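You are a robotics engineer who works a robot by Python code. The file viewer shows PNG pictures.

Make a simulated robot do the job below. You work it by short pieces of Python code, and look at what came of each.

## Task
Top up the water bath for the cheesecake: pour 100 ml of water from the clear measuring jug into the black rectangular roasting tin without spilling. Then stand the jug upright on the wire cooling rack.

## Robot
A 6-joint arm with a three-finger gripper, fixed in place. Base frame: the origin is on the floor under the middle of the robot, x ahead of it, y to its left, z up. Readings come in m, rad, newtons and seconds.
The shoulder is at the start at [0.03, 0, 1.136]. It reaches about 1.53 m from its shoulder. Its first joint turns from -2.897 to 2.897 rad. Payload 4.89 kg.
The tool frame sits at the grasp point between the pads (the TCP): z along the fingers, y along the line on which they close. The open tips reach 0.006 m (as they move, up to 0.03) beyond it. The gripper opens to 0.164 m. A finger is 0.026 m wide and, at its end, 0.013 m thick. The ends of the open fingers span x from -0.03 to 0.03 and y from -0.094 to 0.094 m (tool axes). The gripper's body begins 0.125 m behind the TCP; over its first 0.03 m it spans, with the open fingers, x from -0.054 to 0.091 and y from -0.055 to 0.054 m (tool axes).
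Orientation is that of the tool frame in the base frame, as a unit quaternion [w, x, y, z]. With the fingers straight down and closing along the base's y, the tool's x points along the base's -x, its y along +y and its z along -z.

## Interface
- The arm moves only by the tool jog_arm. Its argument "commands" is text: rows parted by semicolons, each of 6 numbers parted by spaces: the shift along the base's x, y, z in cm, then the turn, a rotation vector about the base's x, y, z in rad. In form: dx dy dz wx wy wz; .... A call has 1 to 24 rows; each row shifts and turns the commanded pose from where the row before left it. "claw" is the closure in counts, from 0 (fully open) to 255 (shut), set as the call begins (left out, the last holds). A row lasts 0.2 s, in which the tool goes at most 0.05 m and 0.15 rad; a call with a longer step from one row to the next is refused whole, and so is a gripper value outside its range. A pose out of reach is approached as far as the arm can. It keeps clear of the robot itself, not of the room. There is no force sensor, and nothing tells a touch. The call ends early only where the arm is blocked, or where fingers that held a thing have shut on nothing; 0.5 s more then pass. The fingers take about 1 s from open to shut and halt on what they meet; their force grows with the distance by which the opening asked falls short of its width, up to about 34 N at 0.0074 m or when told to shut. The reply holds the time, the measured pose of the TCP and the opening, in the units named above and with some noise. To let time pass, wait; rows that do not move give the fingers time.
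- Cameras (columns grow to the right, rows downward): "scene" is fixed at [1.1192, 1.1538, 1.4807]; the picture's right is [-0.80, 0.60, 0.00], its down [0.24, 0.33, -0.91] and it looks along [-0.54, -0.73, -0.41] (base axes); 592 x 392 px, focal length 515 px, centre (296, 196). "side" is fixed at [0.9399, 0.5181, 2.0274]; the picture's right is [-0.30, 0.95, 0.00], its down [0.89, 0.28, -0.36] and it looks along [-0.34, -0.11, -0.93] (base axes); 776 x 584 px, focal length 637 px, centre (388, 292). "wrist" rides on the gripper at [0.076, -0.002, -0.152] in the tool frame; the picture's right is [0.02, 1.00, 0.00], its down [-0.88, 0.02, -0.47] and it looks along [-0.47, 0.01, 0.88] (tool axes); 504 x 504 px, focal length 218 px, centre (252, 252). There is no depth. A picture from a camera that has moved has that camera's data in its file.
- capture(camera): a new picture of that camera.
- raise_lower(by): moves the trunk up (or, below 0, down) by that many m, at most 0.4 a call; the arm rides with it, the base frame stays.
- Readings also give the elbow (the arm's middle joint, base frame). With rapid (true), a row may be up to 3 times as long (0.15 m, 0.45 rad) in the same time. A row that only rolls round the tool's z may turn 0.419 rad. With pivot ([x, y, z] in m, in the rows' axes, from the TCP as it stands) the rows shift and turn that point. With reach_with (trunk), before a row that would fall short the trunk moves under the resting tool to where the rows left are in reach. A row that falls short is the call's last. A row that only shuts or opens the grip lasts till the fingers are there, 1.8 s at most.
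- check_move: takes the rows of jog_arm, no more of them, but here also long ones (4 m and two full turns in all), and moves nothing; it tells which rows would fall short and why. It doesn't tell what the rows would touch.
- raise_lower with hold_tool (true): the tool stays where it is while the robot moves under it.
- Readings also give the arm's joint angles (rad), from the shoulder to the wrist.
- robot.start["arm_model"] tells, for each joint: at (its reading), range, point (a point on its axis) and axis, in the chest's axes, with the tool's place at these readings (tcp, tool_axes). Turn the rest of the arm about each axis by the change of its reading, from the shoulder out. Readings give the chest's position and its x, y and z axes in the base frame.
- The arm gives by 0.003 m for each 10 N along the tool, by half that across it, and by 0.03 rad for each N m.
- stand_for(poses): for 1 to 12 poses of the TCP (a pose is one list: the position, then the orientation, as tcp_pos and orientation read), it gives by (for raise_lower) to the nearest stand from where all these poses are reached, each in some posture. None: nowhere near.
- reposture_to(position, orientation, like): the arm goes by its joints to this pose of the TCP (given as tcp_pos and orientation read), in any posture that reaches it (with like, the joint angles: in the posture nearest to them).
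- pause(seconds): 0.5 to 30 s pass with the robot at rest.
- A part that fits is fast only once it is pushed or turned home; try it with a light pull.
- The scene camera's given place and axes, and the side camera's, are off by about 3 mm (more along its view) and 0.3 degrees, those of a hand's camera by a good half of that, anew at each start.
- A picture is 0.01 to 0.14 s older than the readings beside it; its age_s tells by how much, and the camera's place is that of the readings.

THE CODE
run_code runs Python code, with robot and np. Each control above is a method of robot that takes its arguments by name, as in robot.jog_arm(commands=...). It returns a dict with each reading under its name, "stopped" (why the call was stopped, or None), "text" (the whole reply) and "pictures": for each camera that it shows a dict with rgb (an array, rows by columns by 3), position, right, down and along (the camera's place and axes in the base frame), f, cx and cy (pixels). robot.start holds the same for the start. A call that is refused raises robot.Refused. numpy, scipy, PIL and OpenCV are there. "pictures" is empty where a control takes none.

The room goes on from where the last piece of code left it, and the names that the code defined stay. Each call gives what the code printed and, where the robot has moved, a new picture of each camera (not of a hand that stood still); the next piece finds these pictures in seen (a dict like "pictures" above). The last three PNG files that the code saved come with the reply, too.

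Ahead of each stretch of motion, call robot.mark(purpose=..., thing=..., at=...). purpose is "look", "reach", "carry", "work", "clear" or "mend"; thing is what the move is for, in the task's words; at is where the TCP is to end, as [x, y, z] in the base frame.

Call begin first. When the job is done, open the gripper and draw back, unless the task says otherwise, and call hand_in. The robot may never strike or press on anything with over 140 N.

Request:
begin()

```text
The code runs in /workdir/runs/start0.
t: 0.0
tcp_pos: [0.5225, 0.0394, 1.268]
orientation: [0.0, -0.001, 1.0, 0.0]
width: 0.1635
joint angles: [-0.08, -0.227, 0.0, 1.845, 0.0, 1.571, 0.08]
elbow: [-0.1027, -0.0102, 1.7139]
trunk travel left (down, up): [-0.183, 0.207]
chest position: [0.0012, -0.001, 1.1358]
chest axes: [[1.0, 0.0004, 0.0], [-0.0004, 1.0, 0.0], [0.0, 0.0, 1.0]]
at 0 s; pictures: scene, wrist, side
```

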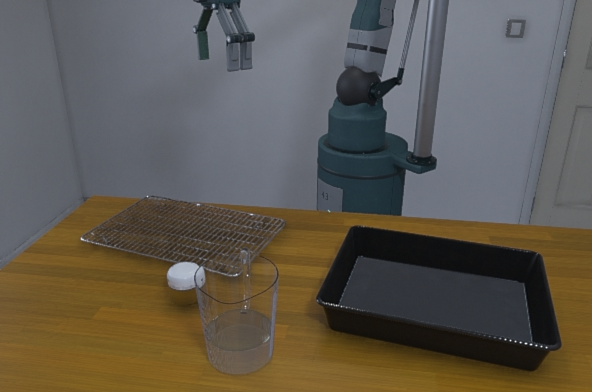

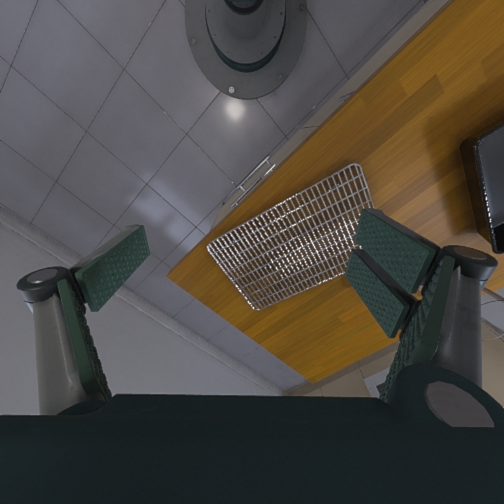

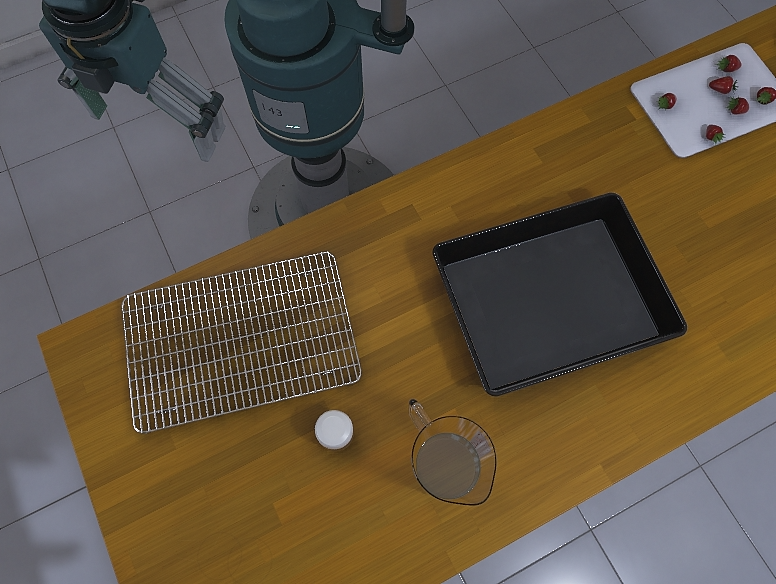

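```python
import json, cv2
from PIL import Image
print(robot.start.keys())
print(robot.start['text'])
print(robot.start['arm_model'])
print([m for m in dir(robot) if not m.startswith('_')])
P=robot.start['pictures']
for k,p in P.items():
    print(k,{a:b for a,b in p.items() if a!='rgb'})
def crop(p,box,s,name,gain=1.0):
    im=p['rgb'] if isinstance(p,dict) else p
    x0,y0,x1,y1=box
    c=np.clip(im[y0:y1,x0:x1].astype(np.float32)*gain,0,255)
    c=cv2.resize(c,None,fx=s,fy=s,interpolation=cv2.INTER_CUBIC)
    Image.fromarray(np.clip(c,0,255).astype(np.uint8)).save(name)
crop(P['scene'],(160,235,310,385),7,'a.png',1.5)
crop(P['side'],(385,385,520,520),7,'b.png',1.5)
```

```text
dict_keys(['stopped', 'text', 't', 'tcp_pos', 'orientation', 'width', 'joint angles', 'elbow', 'trunk travel left (down, up)', 'chest position', 'chest axes', 'pictures', 'arm_model'])
t: 0.0
tcp_pos: [0.5225, 0.0394, 1.268]
orientation: [0.0, -0.001, 1.0, 0.0]
width: 0.1635
joint angles: [-0.08, -0.227, 0.0, 1.845, 0.0, 1.571, 0.08]
elbow: [-0.1027, -0.0102, 1.7139]
trunk travel left (down, up): [-0.183, 0.207]
chest position: [0.0012, -0.001, 1.1358]
chest axes: [[1.0, 0.0004, 0.0], [-0.0004, 1.0, 0.0], [0.0, 0.0, 1.0]]
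{'at': [-0.08029, -0.22619, 0.0, 1.84569, 0.0, 1.5708, 0.07994], 'range': [[-2.86234, 2.86234], [-0.90757, 1.46608], [0.0, 0.0], [0.48869, 2.9147], [-2.86234, 2.86234], [-2.00713, 2.00713], [-3.00197, 3.00197]], 'point': [[0.03, 0.0, -0.178], [0.03, 0.0, 0.0], [-0.0098, -0.0032, 0.1733], [-0.1025, -0.0107, 0.5777], [0.4224, 0.0316, 0.4292], [0.5221, 0.0396, 0.4292], [0.5221, 0.0396, 0.3642]], 'axis': [[0.0, 0.0, -1.0], [0.0, 0.0, 0.0], [0.0, 0.0, 0.0], [0.0, 0.0, 0.0], [0.9968, 0.0802, 0.0], [-0.0802, 0.9968, -0.0001], [0.0001, -0.0001, -1.0]], 'slides': [False, False, False, False, False, False, False], 'tcp': [0.5221, 0.0396, 0.1322], 'tool_axes': [[-1.0, -0.0004, -0.0001], [-0.0004, 1.0, -0.0001], [0.0001, -0.0001, -1.0]]}
['Refused', 'start']
scene {'position': array([1.1192, 1.1538, 1.4807]), 'right': array([-0.8033,  0.5956,  0.    ]), 'down': array([ 0.2421,  0.3266, -0.9136]), 'along': array([-0.5441, -0.7339, -0.4066]), 'f': 515.4, 'cx': 296.0, 'cy': 196.0, 'age_s': 0.02}
wrist {'position': array([0.4444, 0.0379, 1.4204]), 'right': array([-2.070e-02,  9.997e-01,  3.000e-04]), 'down': array([0.8813, 0.018 , 0.4722]), 'along': array([ 0.4721,  0.01  , -0.8815]), 'f': 218.5, 'cx': 252.0, 'cy': 252.0, 'age_s': 0.028}
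side {'position': array([0.9399, 0.5181, 2.0274]), 'right': array([-0.3045,  0.9525,  0.    ]), 'down': array([ 0.889 ,  0.2842, -0.359 ]), 'along': array([-0.342 , -0.1093, -0.9333]), 'f': 637.2, 'cx': 388.0, 'cy': 292.0, 'age_s': 0.023}
at 0 s; pictures: a.png, b.png
```

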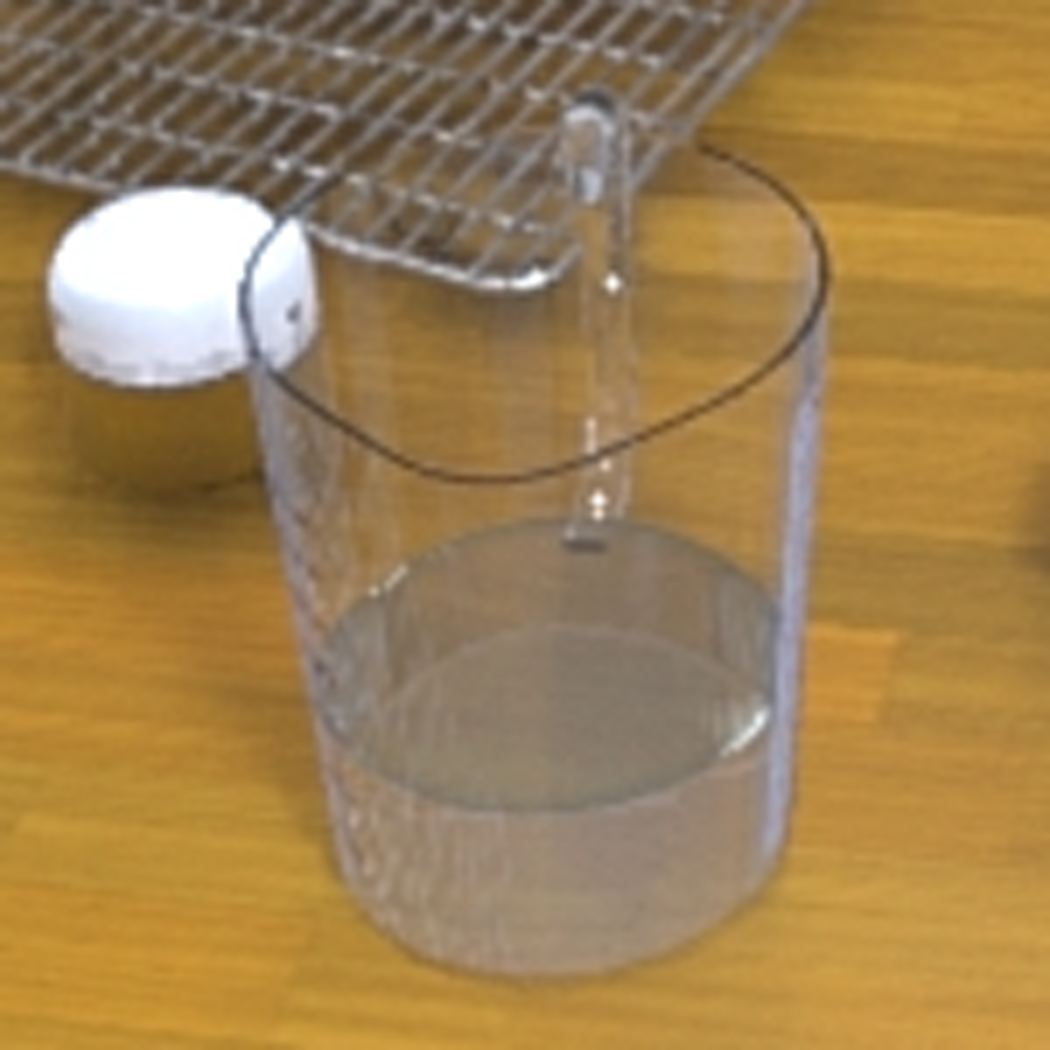

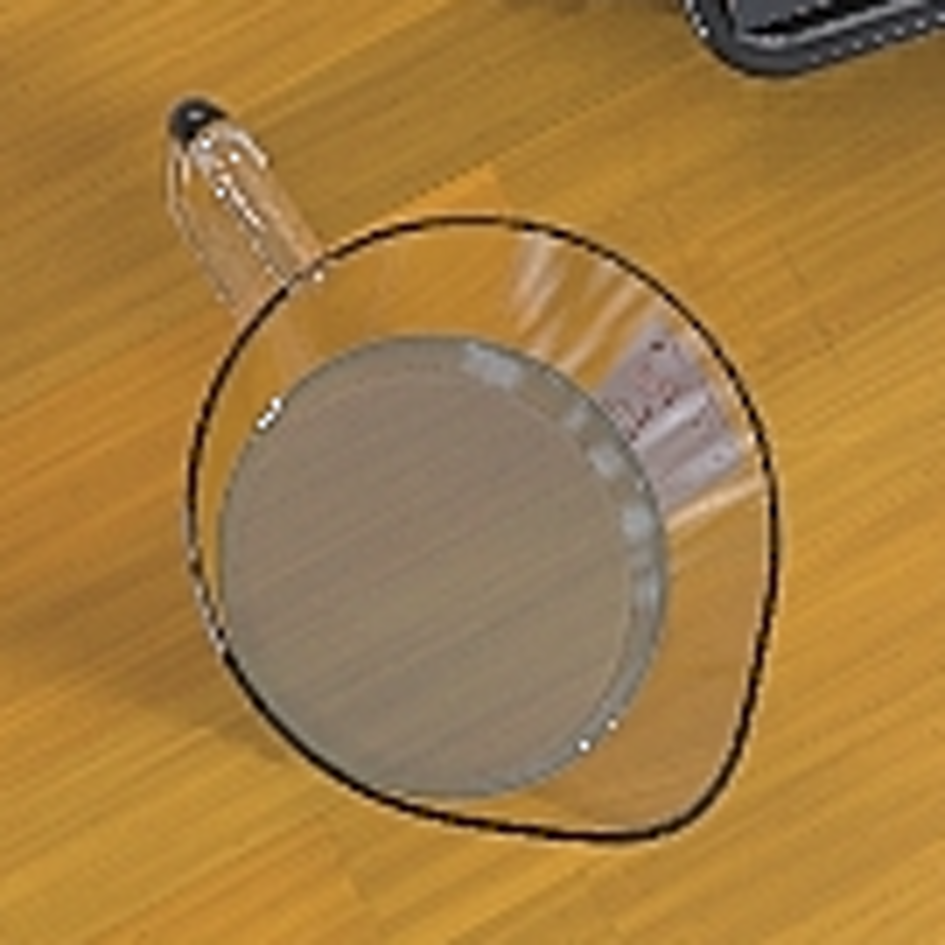

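```python
def avg(cam,n=12):
    ims=[]
    for i in range(n):
        r=robot.capture(camera=cam)
        p=r['pictures'][cam]
        ims.append(p['rgb'].astype(np.float32))
    q=dict(p); q['rgb']=np.mean(ims,0); q['sd']=np.std(ims,0).mean(); q['r']={k:v for k,v in r.items() if k!='pictures'}
    return q
A0={c:avg(c) for c in ['scene','side','wrist']}
for c in A0: print(c,A0[c]['sd'],A0[c]['r'].get('t'),A0[c]['position'])
crop(A0['scene'],(0,170,592,392),3,'a.png',1.5)
crop(A0['side'],(0,150,776,584),2,'b.png',1.5)
crop(A0['scene'],(180,240,295,385),9,'c.png',1.6)
```

```text
scene 0.73000616 None [1.1192 1.1538 1.4807]
side 0.72736955 None [0.9399 0.5181 2.0274]
wrist 4.2963214 None [0.4444 0.0379 1.4204]
at 0 s; pictures: a.png, b.png, c.png
```

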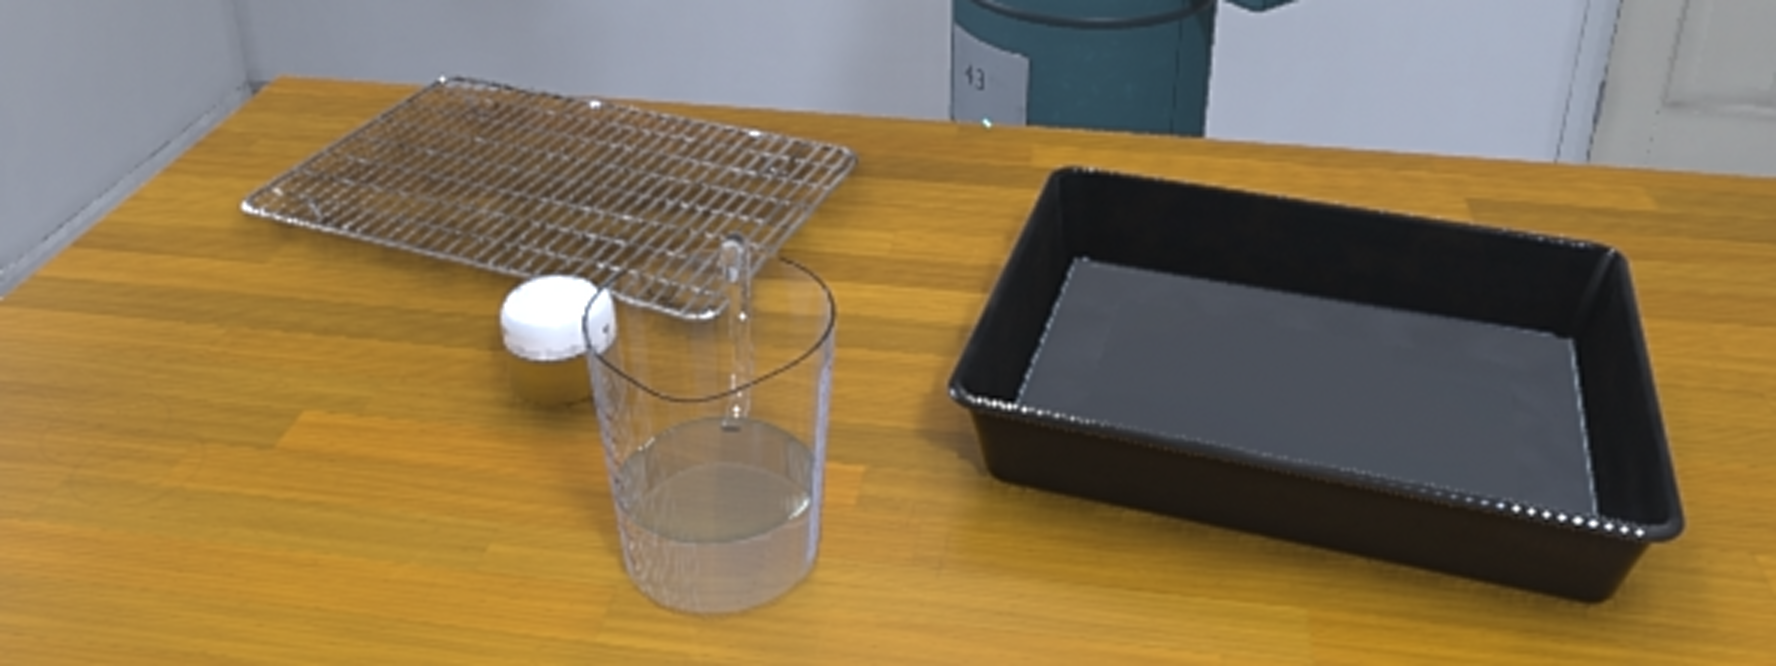

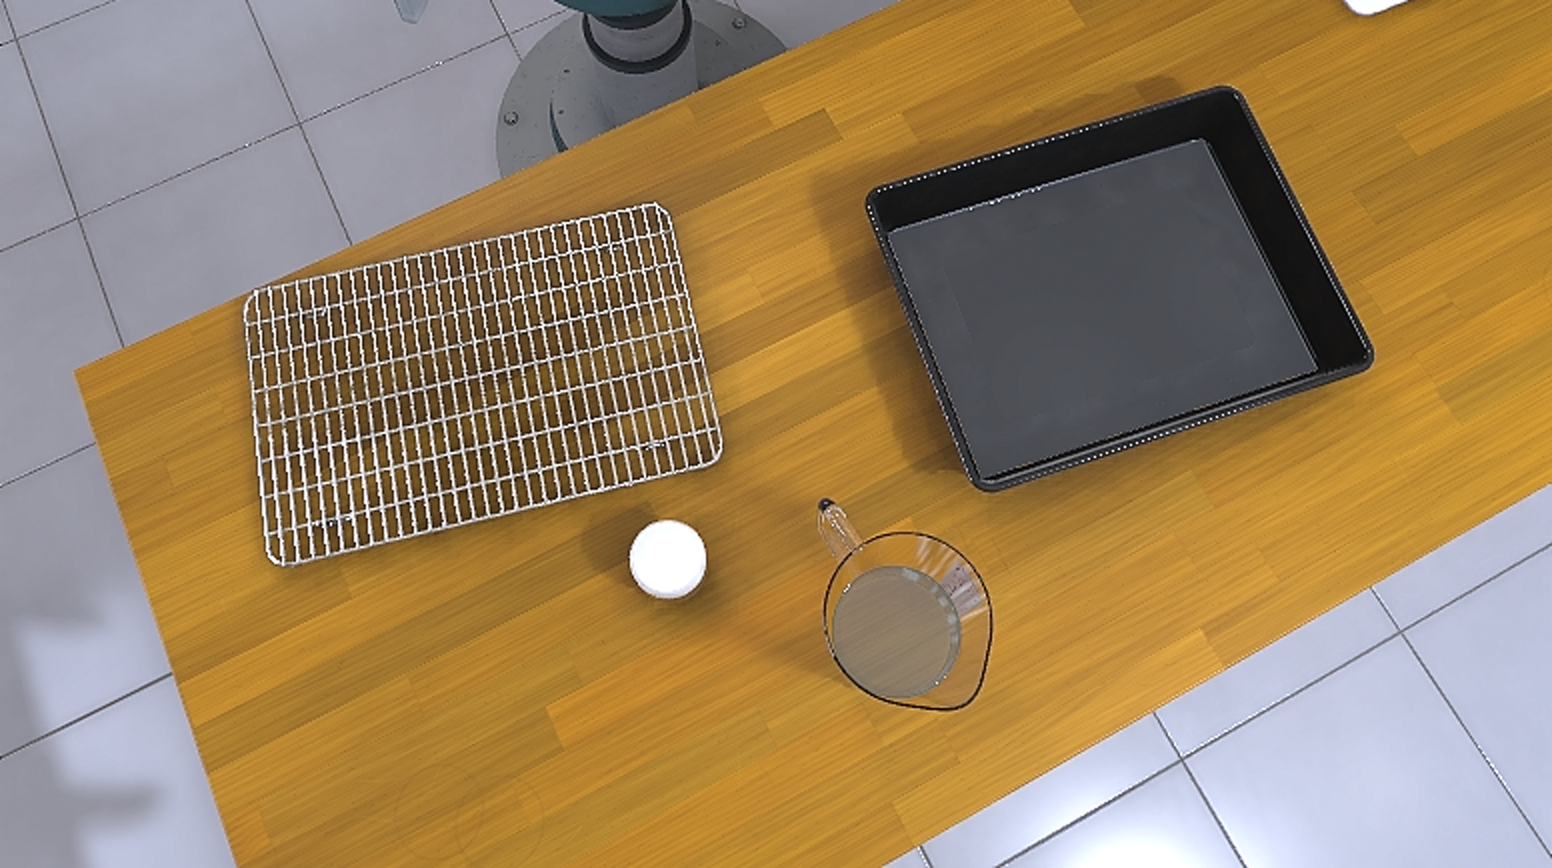

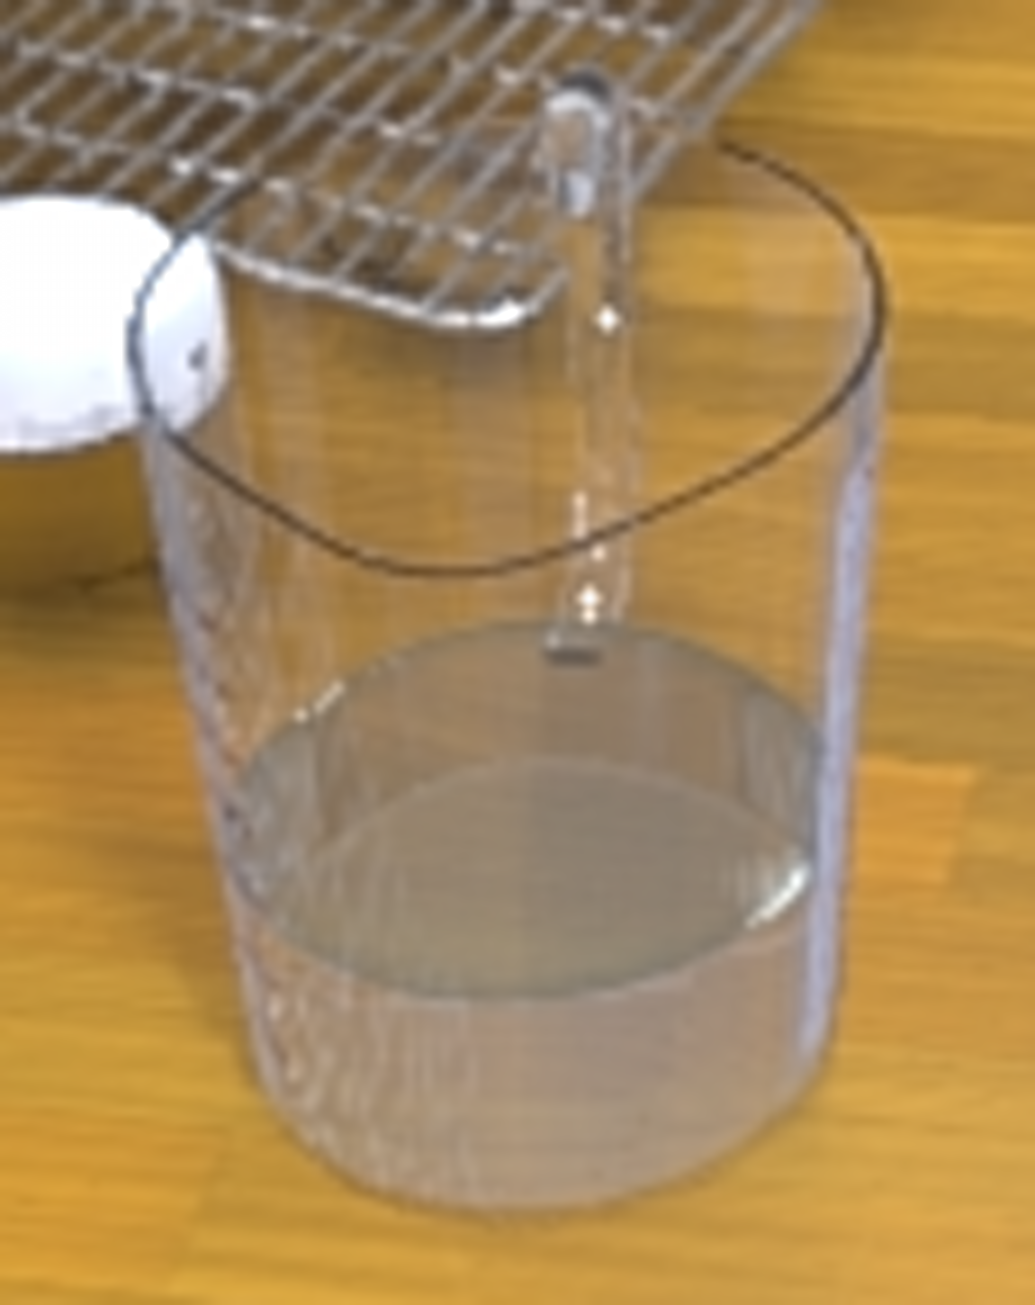

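```python
from scipy.spatial.transform import Rotation as Rot
from scipy.optimize import least_squares, brentq
np.set_printoptions(precision=4,suppress=True,linewidth=160)
def ray(p,uv):
    uv=np.asarray(uv,float)
    d=p['along']+((uv[...,0:1]-p['cx'])*p['right']+(uv[...,1:2]-p['cy'])*p['down'])/p['f']
    return d/np.linalg.norm(d,axis=-1,keepdims=True)
def proj(p,X):
    d=np.asarray(X,float)-p['position']; z=d@p['along']
    return np.stack([p['cx']+p['f']*(d@p['right'])/z,p['cy']+p['f']*(d@p['down'])/z],-1)
def tri(*obs):
    A=np.zeros((3,3));b=np.zeros(3)
    for p,uv in obs:
        d=ray(p,uv);M=np.eye(3)-np.outer(d,d);A+=M;b+=M@p['position']
    X=np.linalg.solve(A,b)
    return X,[np.round(proj(p,X)-uv,2) for p,uv in obs]
def onz(p,uv,z):
    d=ray(p,uv); return p['position']+d*((z-p['position'][2])/d[...,2:3])
S,D,W=A0['scene'],A0['side'],A0['wrist']
sa=lambda x,y:(x/3,170+y/3); sb=lambda x,y:(x/2,150+y/2)
for n,a,b in [('table corner',(277,76),(74,371)),('handle',(735,243),(826,505)),('timer',(558,305),(667,556)),
  ('water tin 1',(1076,258),(888,234)),('water tin 2',(1572,338),(1205,139)),
  ('tin1',(1060,170),(870,194)),('tin2',(1618,249),(1236,90)),('tin3',(1677,533),(1372,364)),('tin4',(953,398),(981,488)),
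  ('rack1',(444,78),(249,294)),('rack2',(853,152),(663,206)),('rack3',(712,316),(719,460)),('rack4',(244,209),(273,563))]:
    print(n,*tri((S,sa(*a)),(D,sb(*b))))
print(tri((S,sa(277,76)),(D,sb(74,371)),(W,(167,277))))
crop(W,(150,140,504,400),4,'a.png',1.5)
crop(D,(400,392,505,512),10,'b.png',1.6)
```

```text
table corner [ 0.8062 -0.1933  0.9178] [array([-0.91,  0.11]), array([ 0.89, -1.01])]
handle [0.7408 0.4965 1.0437] [array([-1.09,  0.3 ]), array([ 0.8 , -0.94])]
timer [0.8039 0.383  0.9687] [array([-2.18,  0.48]), array([ 1.52, -1.96])]
water tin 1 [0.453  0.4747 0.9222] [array([-0.75,  0.27]), array([ 0.66, -0.62])]
water tin 2 [0.2642 0.7399 0.9227] [array([-0.14,  0.08]), array([ 0.14, -0.11])]
tin1 [0.4471 0.4499 0.9802] [array([-0.04,  0.04]), array([ 0.04, -0.05])]
tin2 [0.2417 0.7457 0.9835] [array([-0.26,  0.13]), array([ 0.25, -0.18])]
tin3 [0.4697 0.9067 0.982 ] [array([-1.25,  0.42]), array([ 0.96, -0.57])]
tin4 [0.6757 0.6133 0.9788] [array([-0.66,  0.22]), array([ 0.49, -0.5 ])]
rack1 [ 0.6955 -0.0685  0.9315] [array([ 0.12, -0.  ]), array([-0.13,  0.13])]
rack2 [0.4957 0.2651 0.9338] [array([-0.41,  0.14]), array([ 0.37, -0.4 ])]
rack3 [0.7051 0.3941 0.9282] [array([-2.63,  0.67]), array([ 1.97, -2.29])]
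rack4 [0.9064 0.0587 0.926 ] [array([-1.98,  0.25]), array([ 1.56, -2.04])]
(array([ 0.8043, -0.1955,  0.9139]), [array([-0.21,  1.01]), array([ 1.43, -1.67]), array([-0.72,  1.25])])
at 0 s; pictures: a.png, b.png
```

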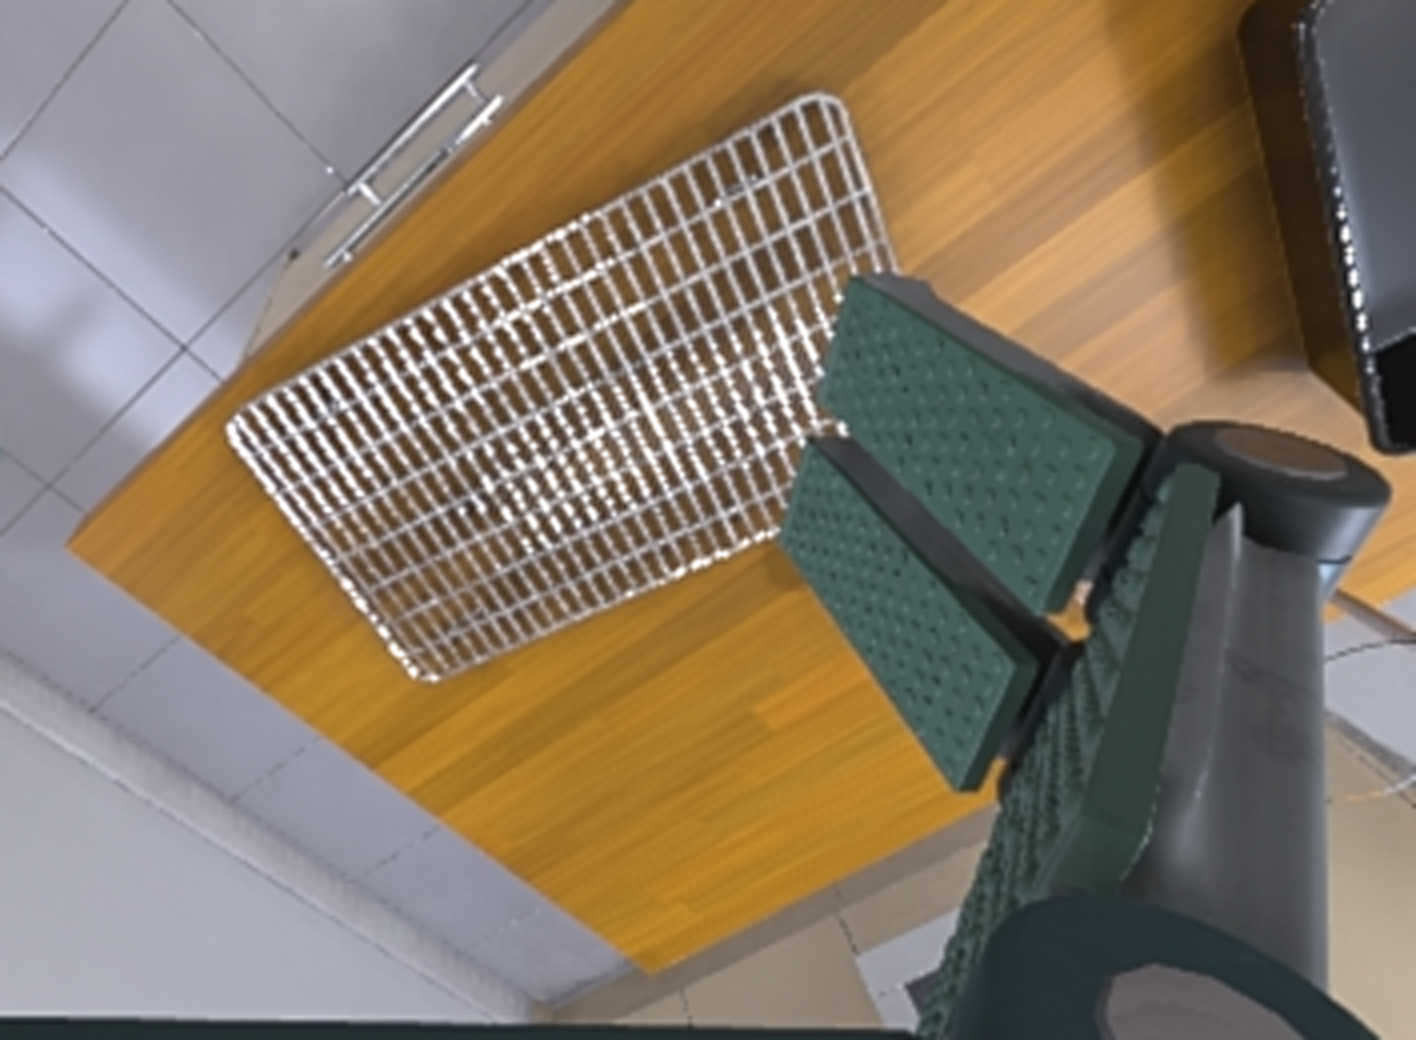

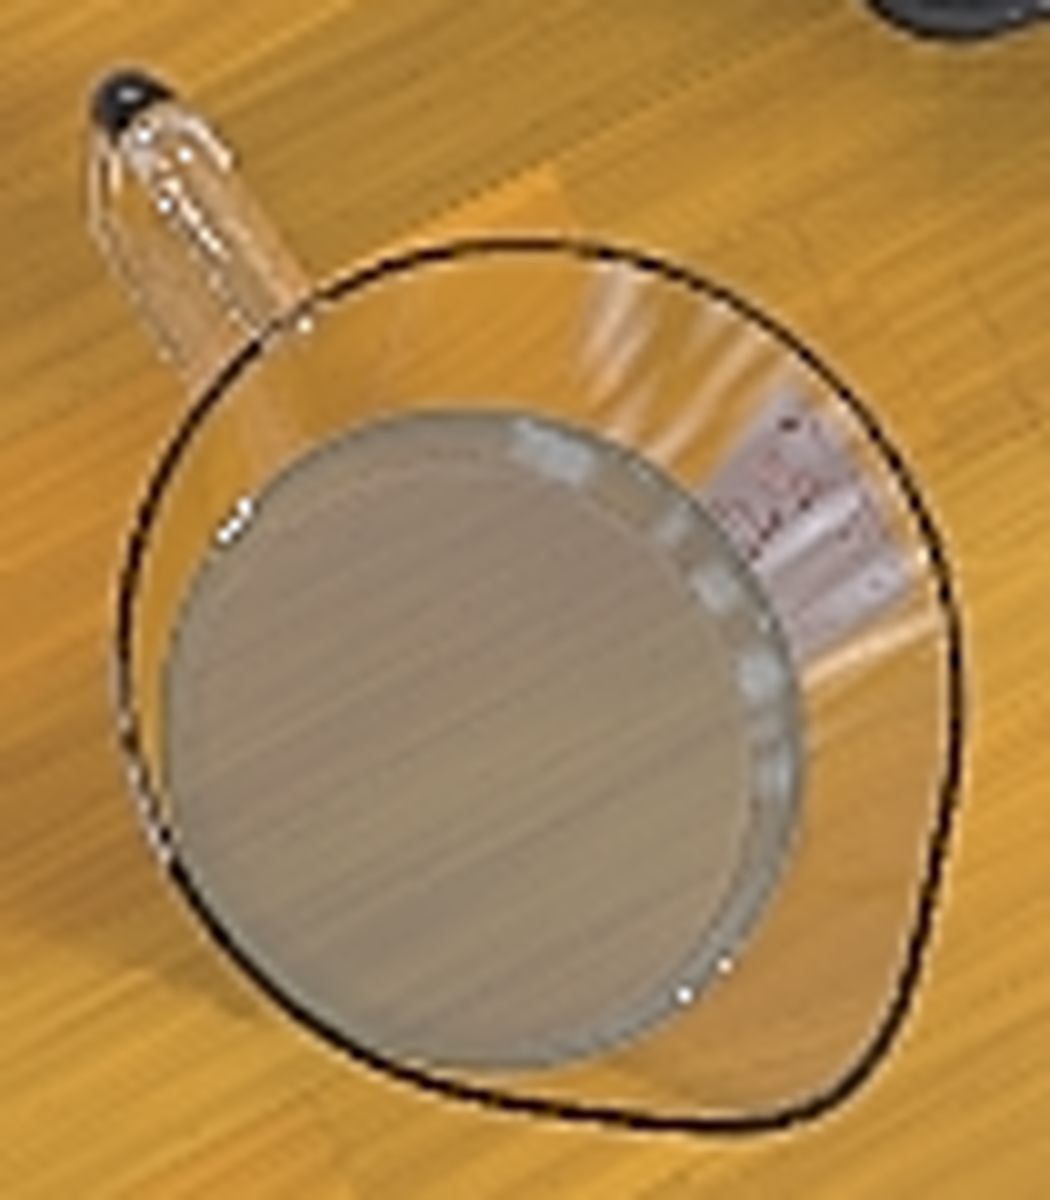

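```python
from scipy.ndimage import map_coordinates, gaussian_filter
def samp(im,uv,order=3):
    uv=np.asarray(uv)
    if im.ndim==2: return map_coordinates(im,[uv[...,1]-.5,uv[...,0]-.5],order=order,mode='constant')
    return np.stack([samp(im[...,c],uv,order) for c in range(3)],-1)
def edge(p,a,b,n=20,w=4,ch=lambda im:im[...,0]-im[...,2]):
    a=np.array(a,float);b=np.array(b,float);t=(b-a)/np.linalg.norm(b-a);nn=np.array([-t[1],t[0]])
    g=ch(p['rgb']);s=np.arange(-w,w,.05);out=[];off=[]
    for k in np.linspace(0,1,n):
        c=a+(b-a)*k
        pr=samp(g,c+s[:,None,None]*nn+np.arange(-4,4.1)[None,:,None]*t).mean(1)
        d=np.abs(np.gradient(gaussian_filter(pr,10)));i=d.argmax();out.append(c+s[i]*nn);off.append(s[i])
    off=np.array(off);k=np.linspace(0,1,n)
    return np.array(out),off-np.polyval(np.polyfit(k,off,1),k)
print(edge(D,(45,332),(765,9))[1].round(2))
print(edge(D,(450,578),(768,397))[1].round(2))
print(edge(D,(40,343),(117,576))[1].round(2))
print(edge(S,(100,196),(585,228.5))[1].round(2))
print(edge(W,(175,270),(448,6))[1].round(2))
def ortho(p,z,x0=0.2,x1=1.2,y0=-0.25,y1=1.0,res=0.001):
    X,Y=np.meshgrid(np.arange(x0,x1,res),np.arange(y0,y1,res),indexing='ij')
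    return samp(p['rgb'],proj(p,np.stack([X,Y,0*X+z],-1)))
def sv(im,n,g=1): Image.fromarray(np.clip(im*g,0,255).astype(np.uint8)).save(n)
for p,n in [(S,'a'),(D,'b'),(W,'c')]:
    o=ortho(p,0.911); sv((o-[90,55,0])*4+[60,60,20],n+'.png')
```

```text
[ 0.09  0.07 -0.1   0.03  0.01  0.04  0.02 -0.1  -0.12 -0.09  0.04  0.02  0.05  0.03  0.01  0.04 -0.03 -0.    0.03  0.01]
[-0.06  0.01  0.03 -0.01 -0.04 -0.02 -0.    0.01  0.08  0.05 -0.04  0.03 -0.    0.01  0.03 -0.   -0.03 -0.02  0.   -0.03]
[-0.02 -0.01  0.05  0.05  0.01  0.02  0.02 -0.02 -0.01 -0.01 -0.05 -0.05 -0.04 -0.08 -0.03  0.03  0.09  0.04  0.05 -0.04]
[ 0.19  0.15 -0.2  -0.04 -0.54  0.12  0.13  0.18  0.19  0.24 -0.35 -0.34  0.11  0.02  0.08  0.08  0.09 -0.06 -0.   -0.04]
[-0.25 -0.32 -0.73  0.25  0.19  0.32  0.31  0.24  0.28  0.16  0.2  -0.06  0.02 -0.09 -0.06 -0.07 -0.04 -0.   -0.17 -0.18]
at 0 s; pictures: a.png, b.png, c.png
```

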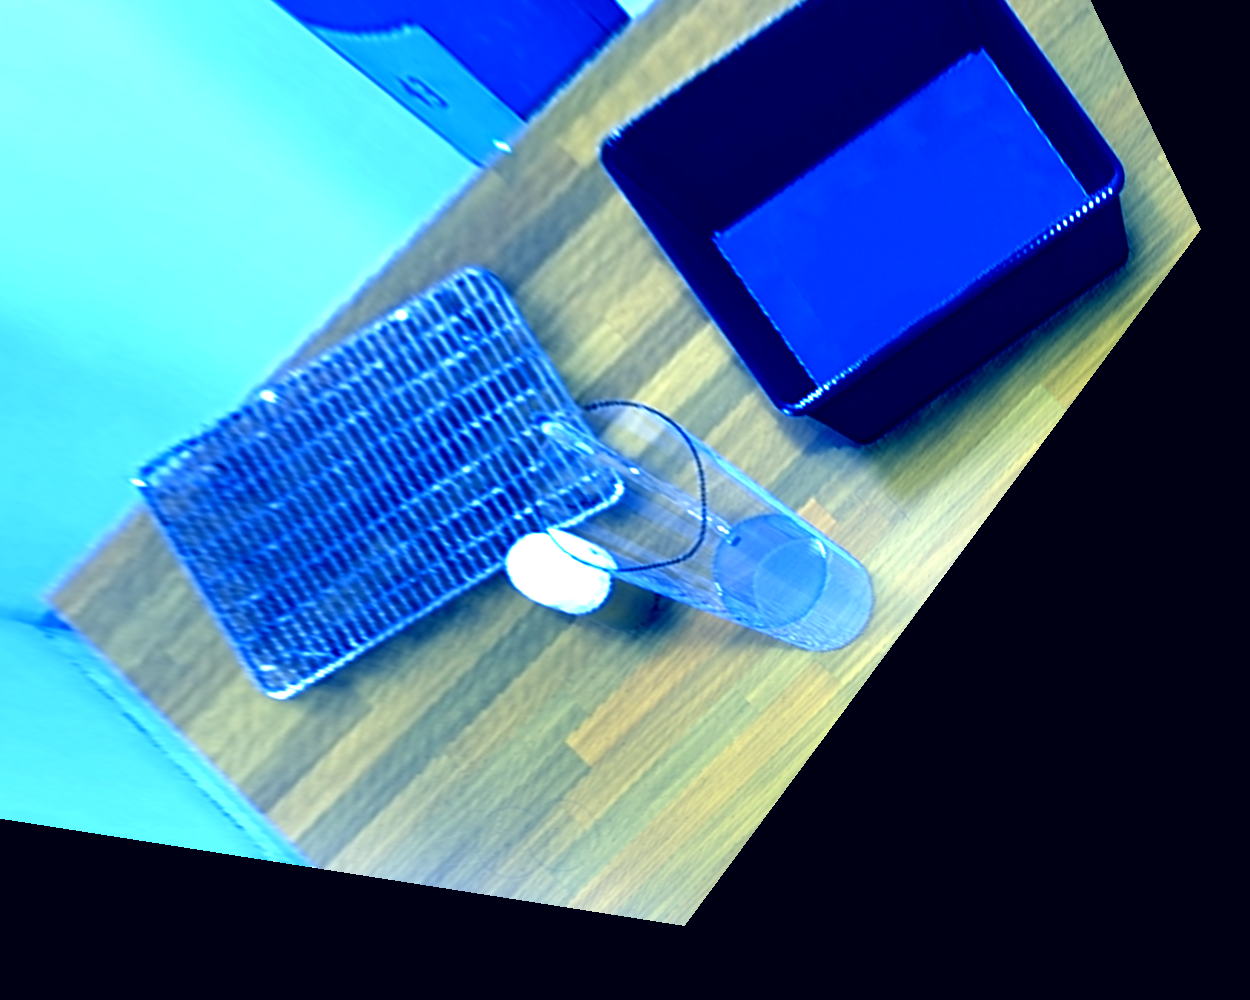

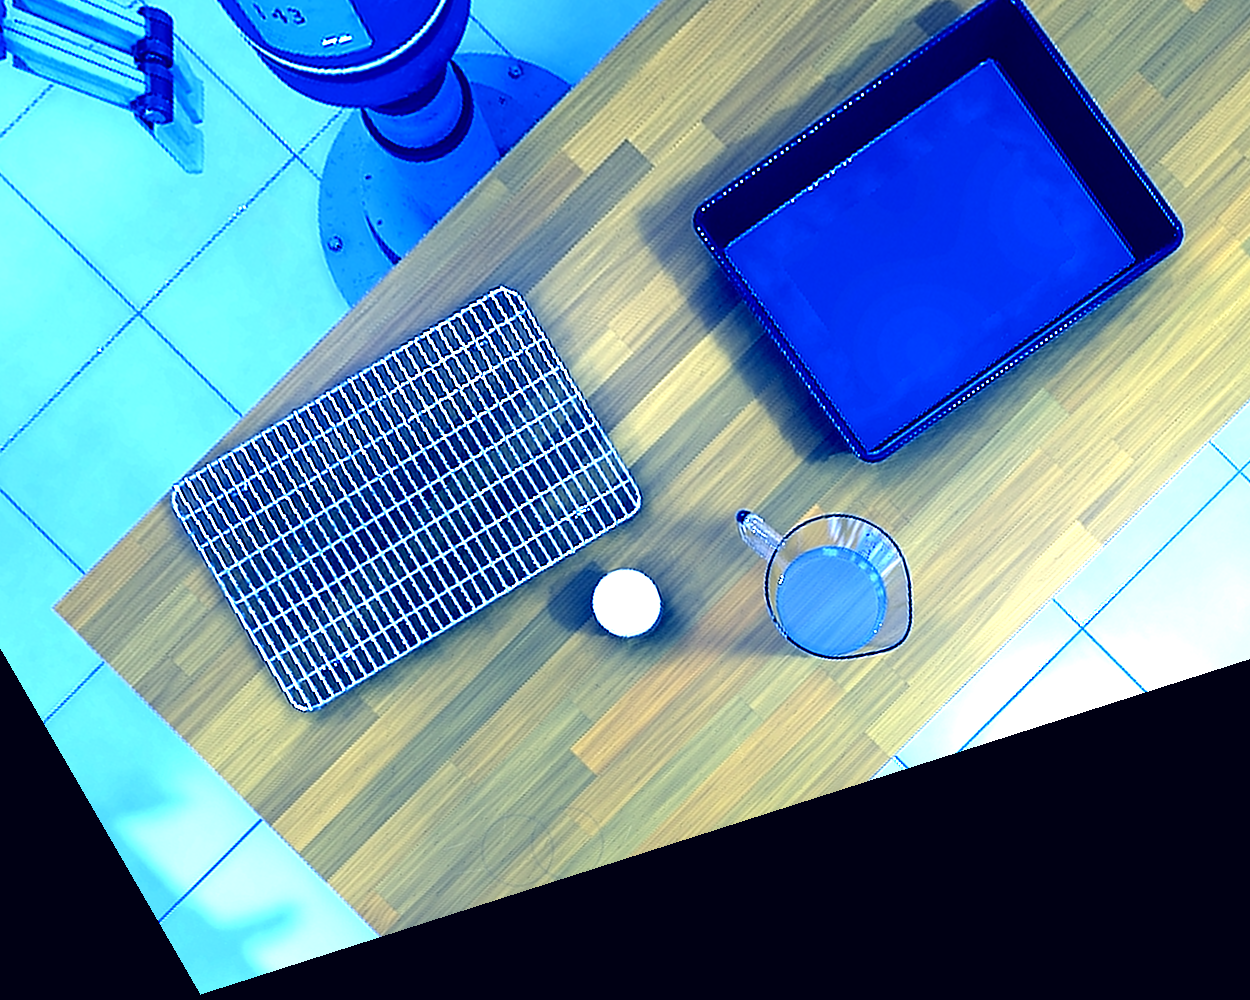

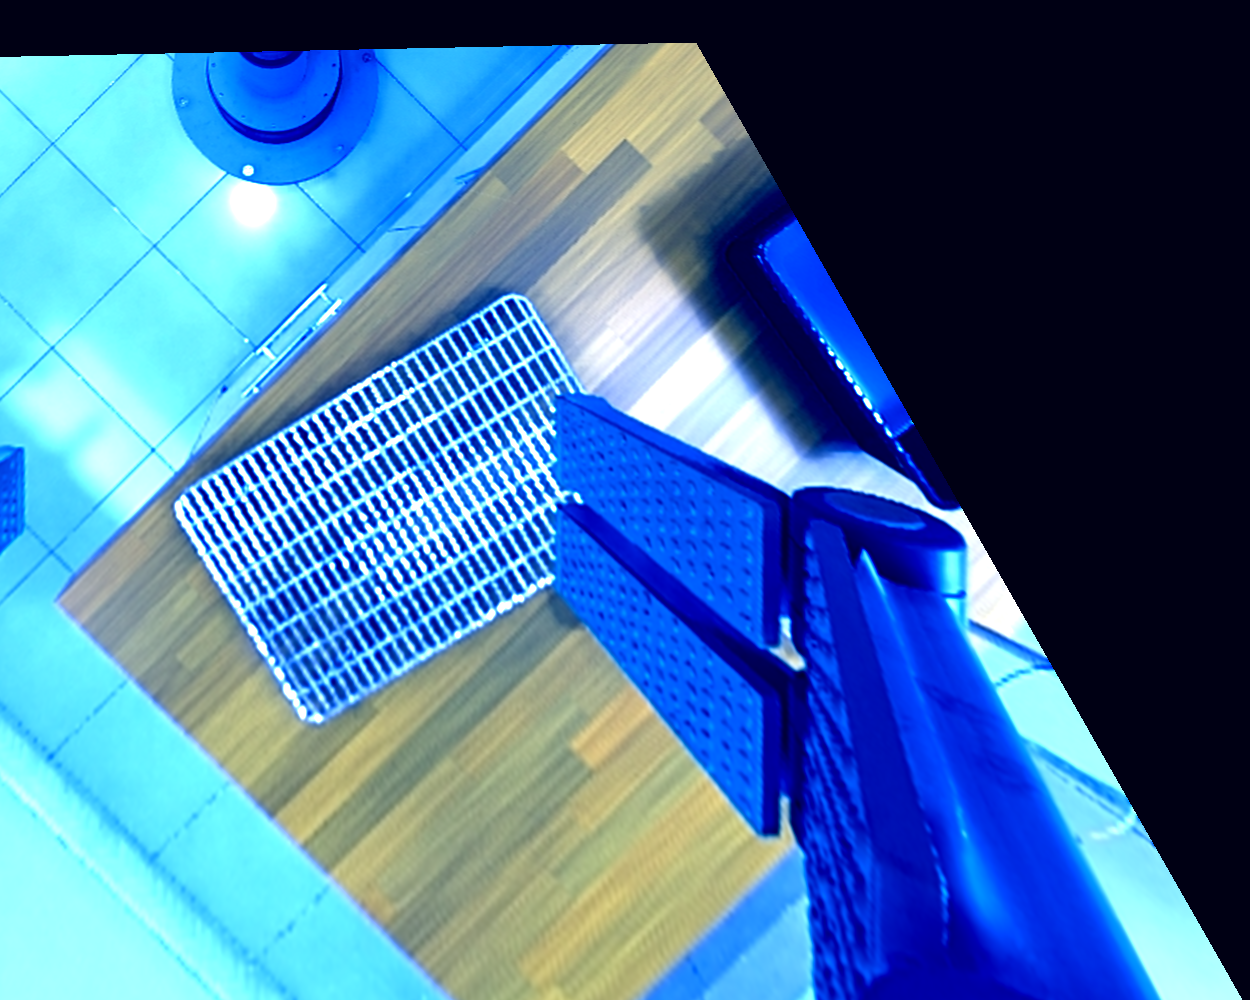

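```python
def adj(p,x):
    q=dict(p);R=Rot.from_rotvec(x[3:6]).as_matrix()
    M=np.stack([p['right'],p['down'],p['along']],1);U,_,V=np.linalg.svd(M);M=R@U@V
    q['position']=p['position']+x[:3];q['right'],q['down'],q['along']=M.T
    return q
def woodmask(o):
    m=(o[...,0]>60)&(o[...,0]>o[...,2]*1.35+5)&(o[...,0]>o[...,1]*1.15)
    return m
def feat(o):
    g=np.log(np.clip(o[...,0],5,None)); return (gaussian_filter(g,2.0)-gaussian_filter(g,7)).astype(np.float32)
def matches(pa,pb,z,sr,excl_a=None,excl_b=None,h=25):
    oa,ob=ortho(pa,z),ortho(pb,z);ma,mb=woodmask(oa),woodmask(ob)
    X,Y=np.meshgrid(np.arange(0.2,1.2,.001),np.arange(-.25,1.0,.001),indexing='ij');G=np.stack([X,Y,0*X+z],-1)
    for p,m,ex in((pa,ma,excl_a),(pb,mb,excl_b)):
        uv=proj(p,G)
        for poly in ex or []:
            mm=np.zeros(p['rgb'].shape[:2],np.uint8);cv2.fillPoly(mm,[np.array(poly,np.int32)],1)
            m&=samp(mm.astype(float),uv,0)<.5
    fa,fb=feat(oa),feat(ob);out=[];H=h+sr+6
    for i in range(H,1000-H,20):
        for j in range(H,1250-H,20):
            if not(ma[i-H:i+H,j-H:j+H].all() and mb[i-H:i+H,j-H:j+H].all()):continue
            c=cv2.matchTemplate(fb[i-h-sr:i+h+sr+1,j-h-sr:j+h+sr+1],fa[i-h:i+h+1,j-h:j+h+1],cv2.TM_CCOEFF_NORMED)
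            a,b=np.unravel_index(c.argmax(),c.shape)
            if c.max()<.85 or min(a,b)==0 or max(a,b)==2*sr:continue
            g=np.array([c[a+1,b]-c[a-1,b],c[a,b+1]-c[a,b-1]])/2
            hx=(c[a+1,b+1]+c[a-1,b-1]-c[a+1,b-1]-c[a-1,b+1])/4
            Hs=-np.array([[c[a+1,b]+c[a-1,b]-2*c[a,b],hx],[hx,c[a,b+1]+c[a,b-1]-2*c[a,b]]])
            w,V=np.linalg.eigh(Hs)
            if w[0]<=0.001:continue
            d=np.linalg.solve(Hs,g)
            if abs(d).max()>1.5:continue
            Xa=G[i,j];Xb=Xa+np.r_[(np.array([a,b])-sr+d)*.001,0]
            out.append((proj(pa,Xa),proj(pb,Xb),(V*np.sqrt((w-.001)/0.06)).T))
    return out
exS=[[(190,245),(285,245),(280,380),(200,380)],[(75,240),(148,190),(292,220),(240,282)],[(160,260),(210,260),(210,312),(160,312)]]
exD=[[(400,395),(500,410),(500,510),(410,510)],[(118,292),(335,245),(368,385),(132,440)]]
exW=[[(203,245),(360,158),(385,260),(255,316)]]
x=np.zeros(19);x[18]=.911
sig=np.r_[[.003]*3,[.004]*3,[.003]*3,[.004]*3,[.0017]*3,[.0025]*3]
for it,sr in enumerate([12,4,3]):
    S1,D1,W1=adj(S,x[:6]),adj(D,x[6:12]),adj(W,x[12:18])
    M=[(1,0,matches(D1,S1,x[18],sr,exD,exS)),(1,2,matches(D1,W1,x[18],sr,exD,exW))]
    def res(x):
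        C=[adj(S,x[:6]),adj(D,x[6:12]),adj(W,x[12:18])];r=[]
        for a,b,m in M:
            ua=np.array([k[0] for k in m]);ub=np.array([k[1] for k in m]);w=np.array([k[2] for k in m])
            d=(onz(C[a],ua,x[18])-onz(C[b],ub,x[18]))[:,:2]
            e=np.einsum('nij,nj->ni',w,d).ravel()/.0005
            r.append(np.sign(e)*np.sqrt(np.log1p(e**2)))
        return np.r_[np.concatenate(r),x[:18]/sig]
    f=least_squares(res,x,x_scale=.001);x=f.x
    print([len(m[2]) for m in M],x,np.std(f.fun))
print(np.sqrt(np.diag(np.linalg.inv(f.jac.T@f.jac))))
xcal=x.copy();S1,D1,W1=adj(S,x[:6]),adj(D,x[6:12]),adj(W,x[12:18]);zt=x[18]
for n,a,b in [('table corner',(277,76),(74,371)),('handle',(735,243),(826,505)),('timer',(558,305),(667,556)),
  ('water tin 1',(1076,258),(888,234)),('water tin 2',(1572,338),(1205,139)),
  ('tin1',(1060,170),(870,194)),('tin2',(1618,249),(1236,90)),('tin3',(1677,533),(1372,364)),('tin4',(953,398),(981,488)),
  ('rack1',(444,78),(249,294)),('rack2',(853,152),(663,206)),('rack3',(712,316),(719,460)),('rack4',(244,209),(273,563))]:
    print(n,*tri((S1,sa(*a)),(D1,sb(*b))))
sv(np.concatenate([ortho(p,0,-.4,1.2,-1.2,.5,.002) for p in (D1,W1)],1),'a.png',1.6)
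```

```text
[106, 136] [ 0.0032  0.0012 -0.0004  0.0039  0.0001  0.0022 -0.0025 -0.002  -0.0027  0.0015 -0.0003 -0.0004 -0.0002  0.0003  0.001  -0.0015  0.0006  0.0014  0.9087] 0.33041281666048844
[137, 192] [ 0.0034  0.0012 -0.001   0.0034  0.0003  0.0025 -0.0029 -0.0023 -0.0024  0.0018 -0.0009 -0.0004 -0.0001  0.0004  0.0011 -0.0018  0.0005  0.0011  0.9087] 0.288379649212534
[140, 197] [ 0.0033  0.0013 -0.0009  0.0034  0.0002  0.0025 -0.003  -0.0024 -0.0024  0.0017 -0.001  -0.0004 -0.0001  0.0003  0.001  -0.0018  0.0004  0.001   0.9087] 0.28016761690641995
[0.0021 0.0024 0.0018 0.001  0.0007 0.0017 0.0018 0.0017 0.0019 0.0009 0.0014 0.0016 0.0015 0.0016 0.0014 0.0006 0.0007 0.0016 0.002 ]
table corner [ 0.8071 -0.198   0.9089] [array([ 0.64, -0.07]), array([-0.63,  0.71])]
handle [0.7406 0.4947 1.0381] [array([ 0.45, -0.12]), array([-0.33,  0.38])]
timer [0.8042 0.3811 0.962 ] [array([-0.57,  0.12]), array([ 0.4 , -0.51])]
water tin 1 [0.4521 0.4732 0.9165] [array([ 0.27, -0.09]), array([-0.23,  0.22])]
water tin 2 [0.2624 0.7392 0.9179] [array([ 0.54, -0.19]), array([-0.47,  0.32])]
tin1 [0.4463 0.4483 0.9749] [array([ 1.02, -0.35]), array([-0.92,  0.86])]
tin2 [0.24   0.7448 0.9792] [array([ 0.41, -0.16]), array([-0.38,  0.25])]
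tin3 [0.4674 0.9066 0.9768] [array([-0.52,  0.16]), array([ 0.39, -0.23])]
tin4 [0.675  0.612  0.9729] [array([ 0.64, -0.19]), array([-0.46,  0.48])]
rack1 [ 0.6959 -0.0721  0.9236] [array([ 1.55, -0.26]), array([-1.48,  1.69])]
rack2 [0.4953 0.263  0.9277] [array([ 0.74, -0.22]), array([-0.67,  0.7 ])]
rack3 [0.7049 0.3922 0.9215] [array([-1.24,  0.31]), array([ 0.93, -1.08])]
rack4 [0.9076 0.0552 0.9177] [array([-0.26,  0.03]), array([ 0.21, -0.27])]
at 0 s; pictures: a.png
```

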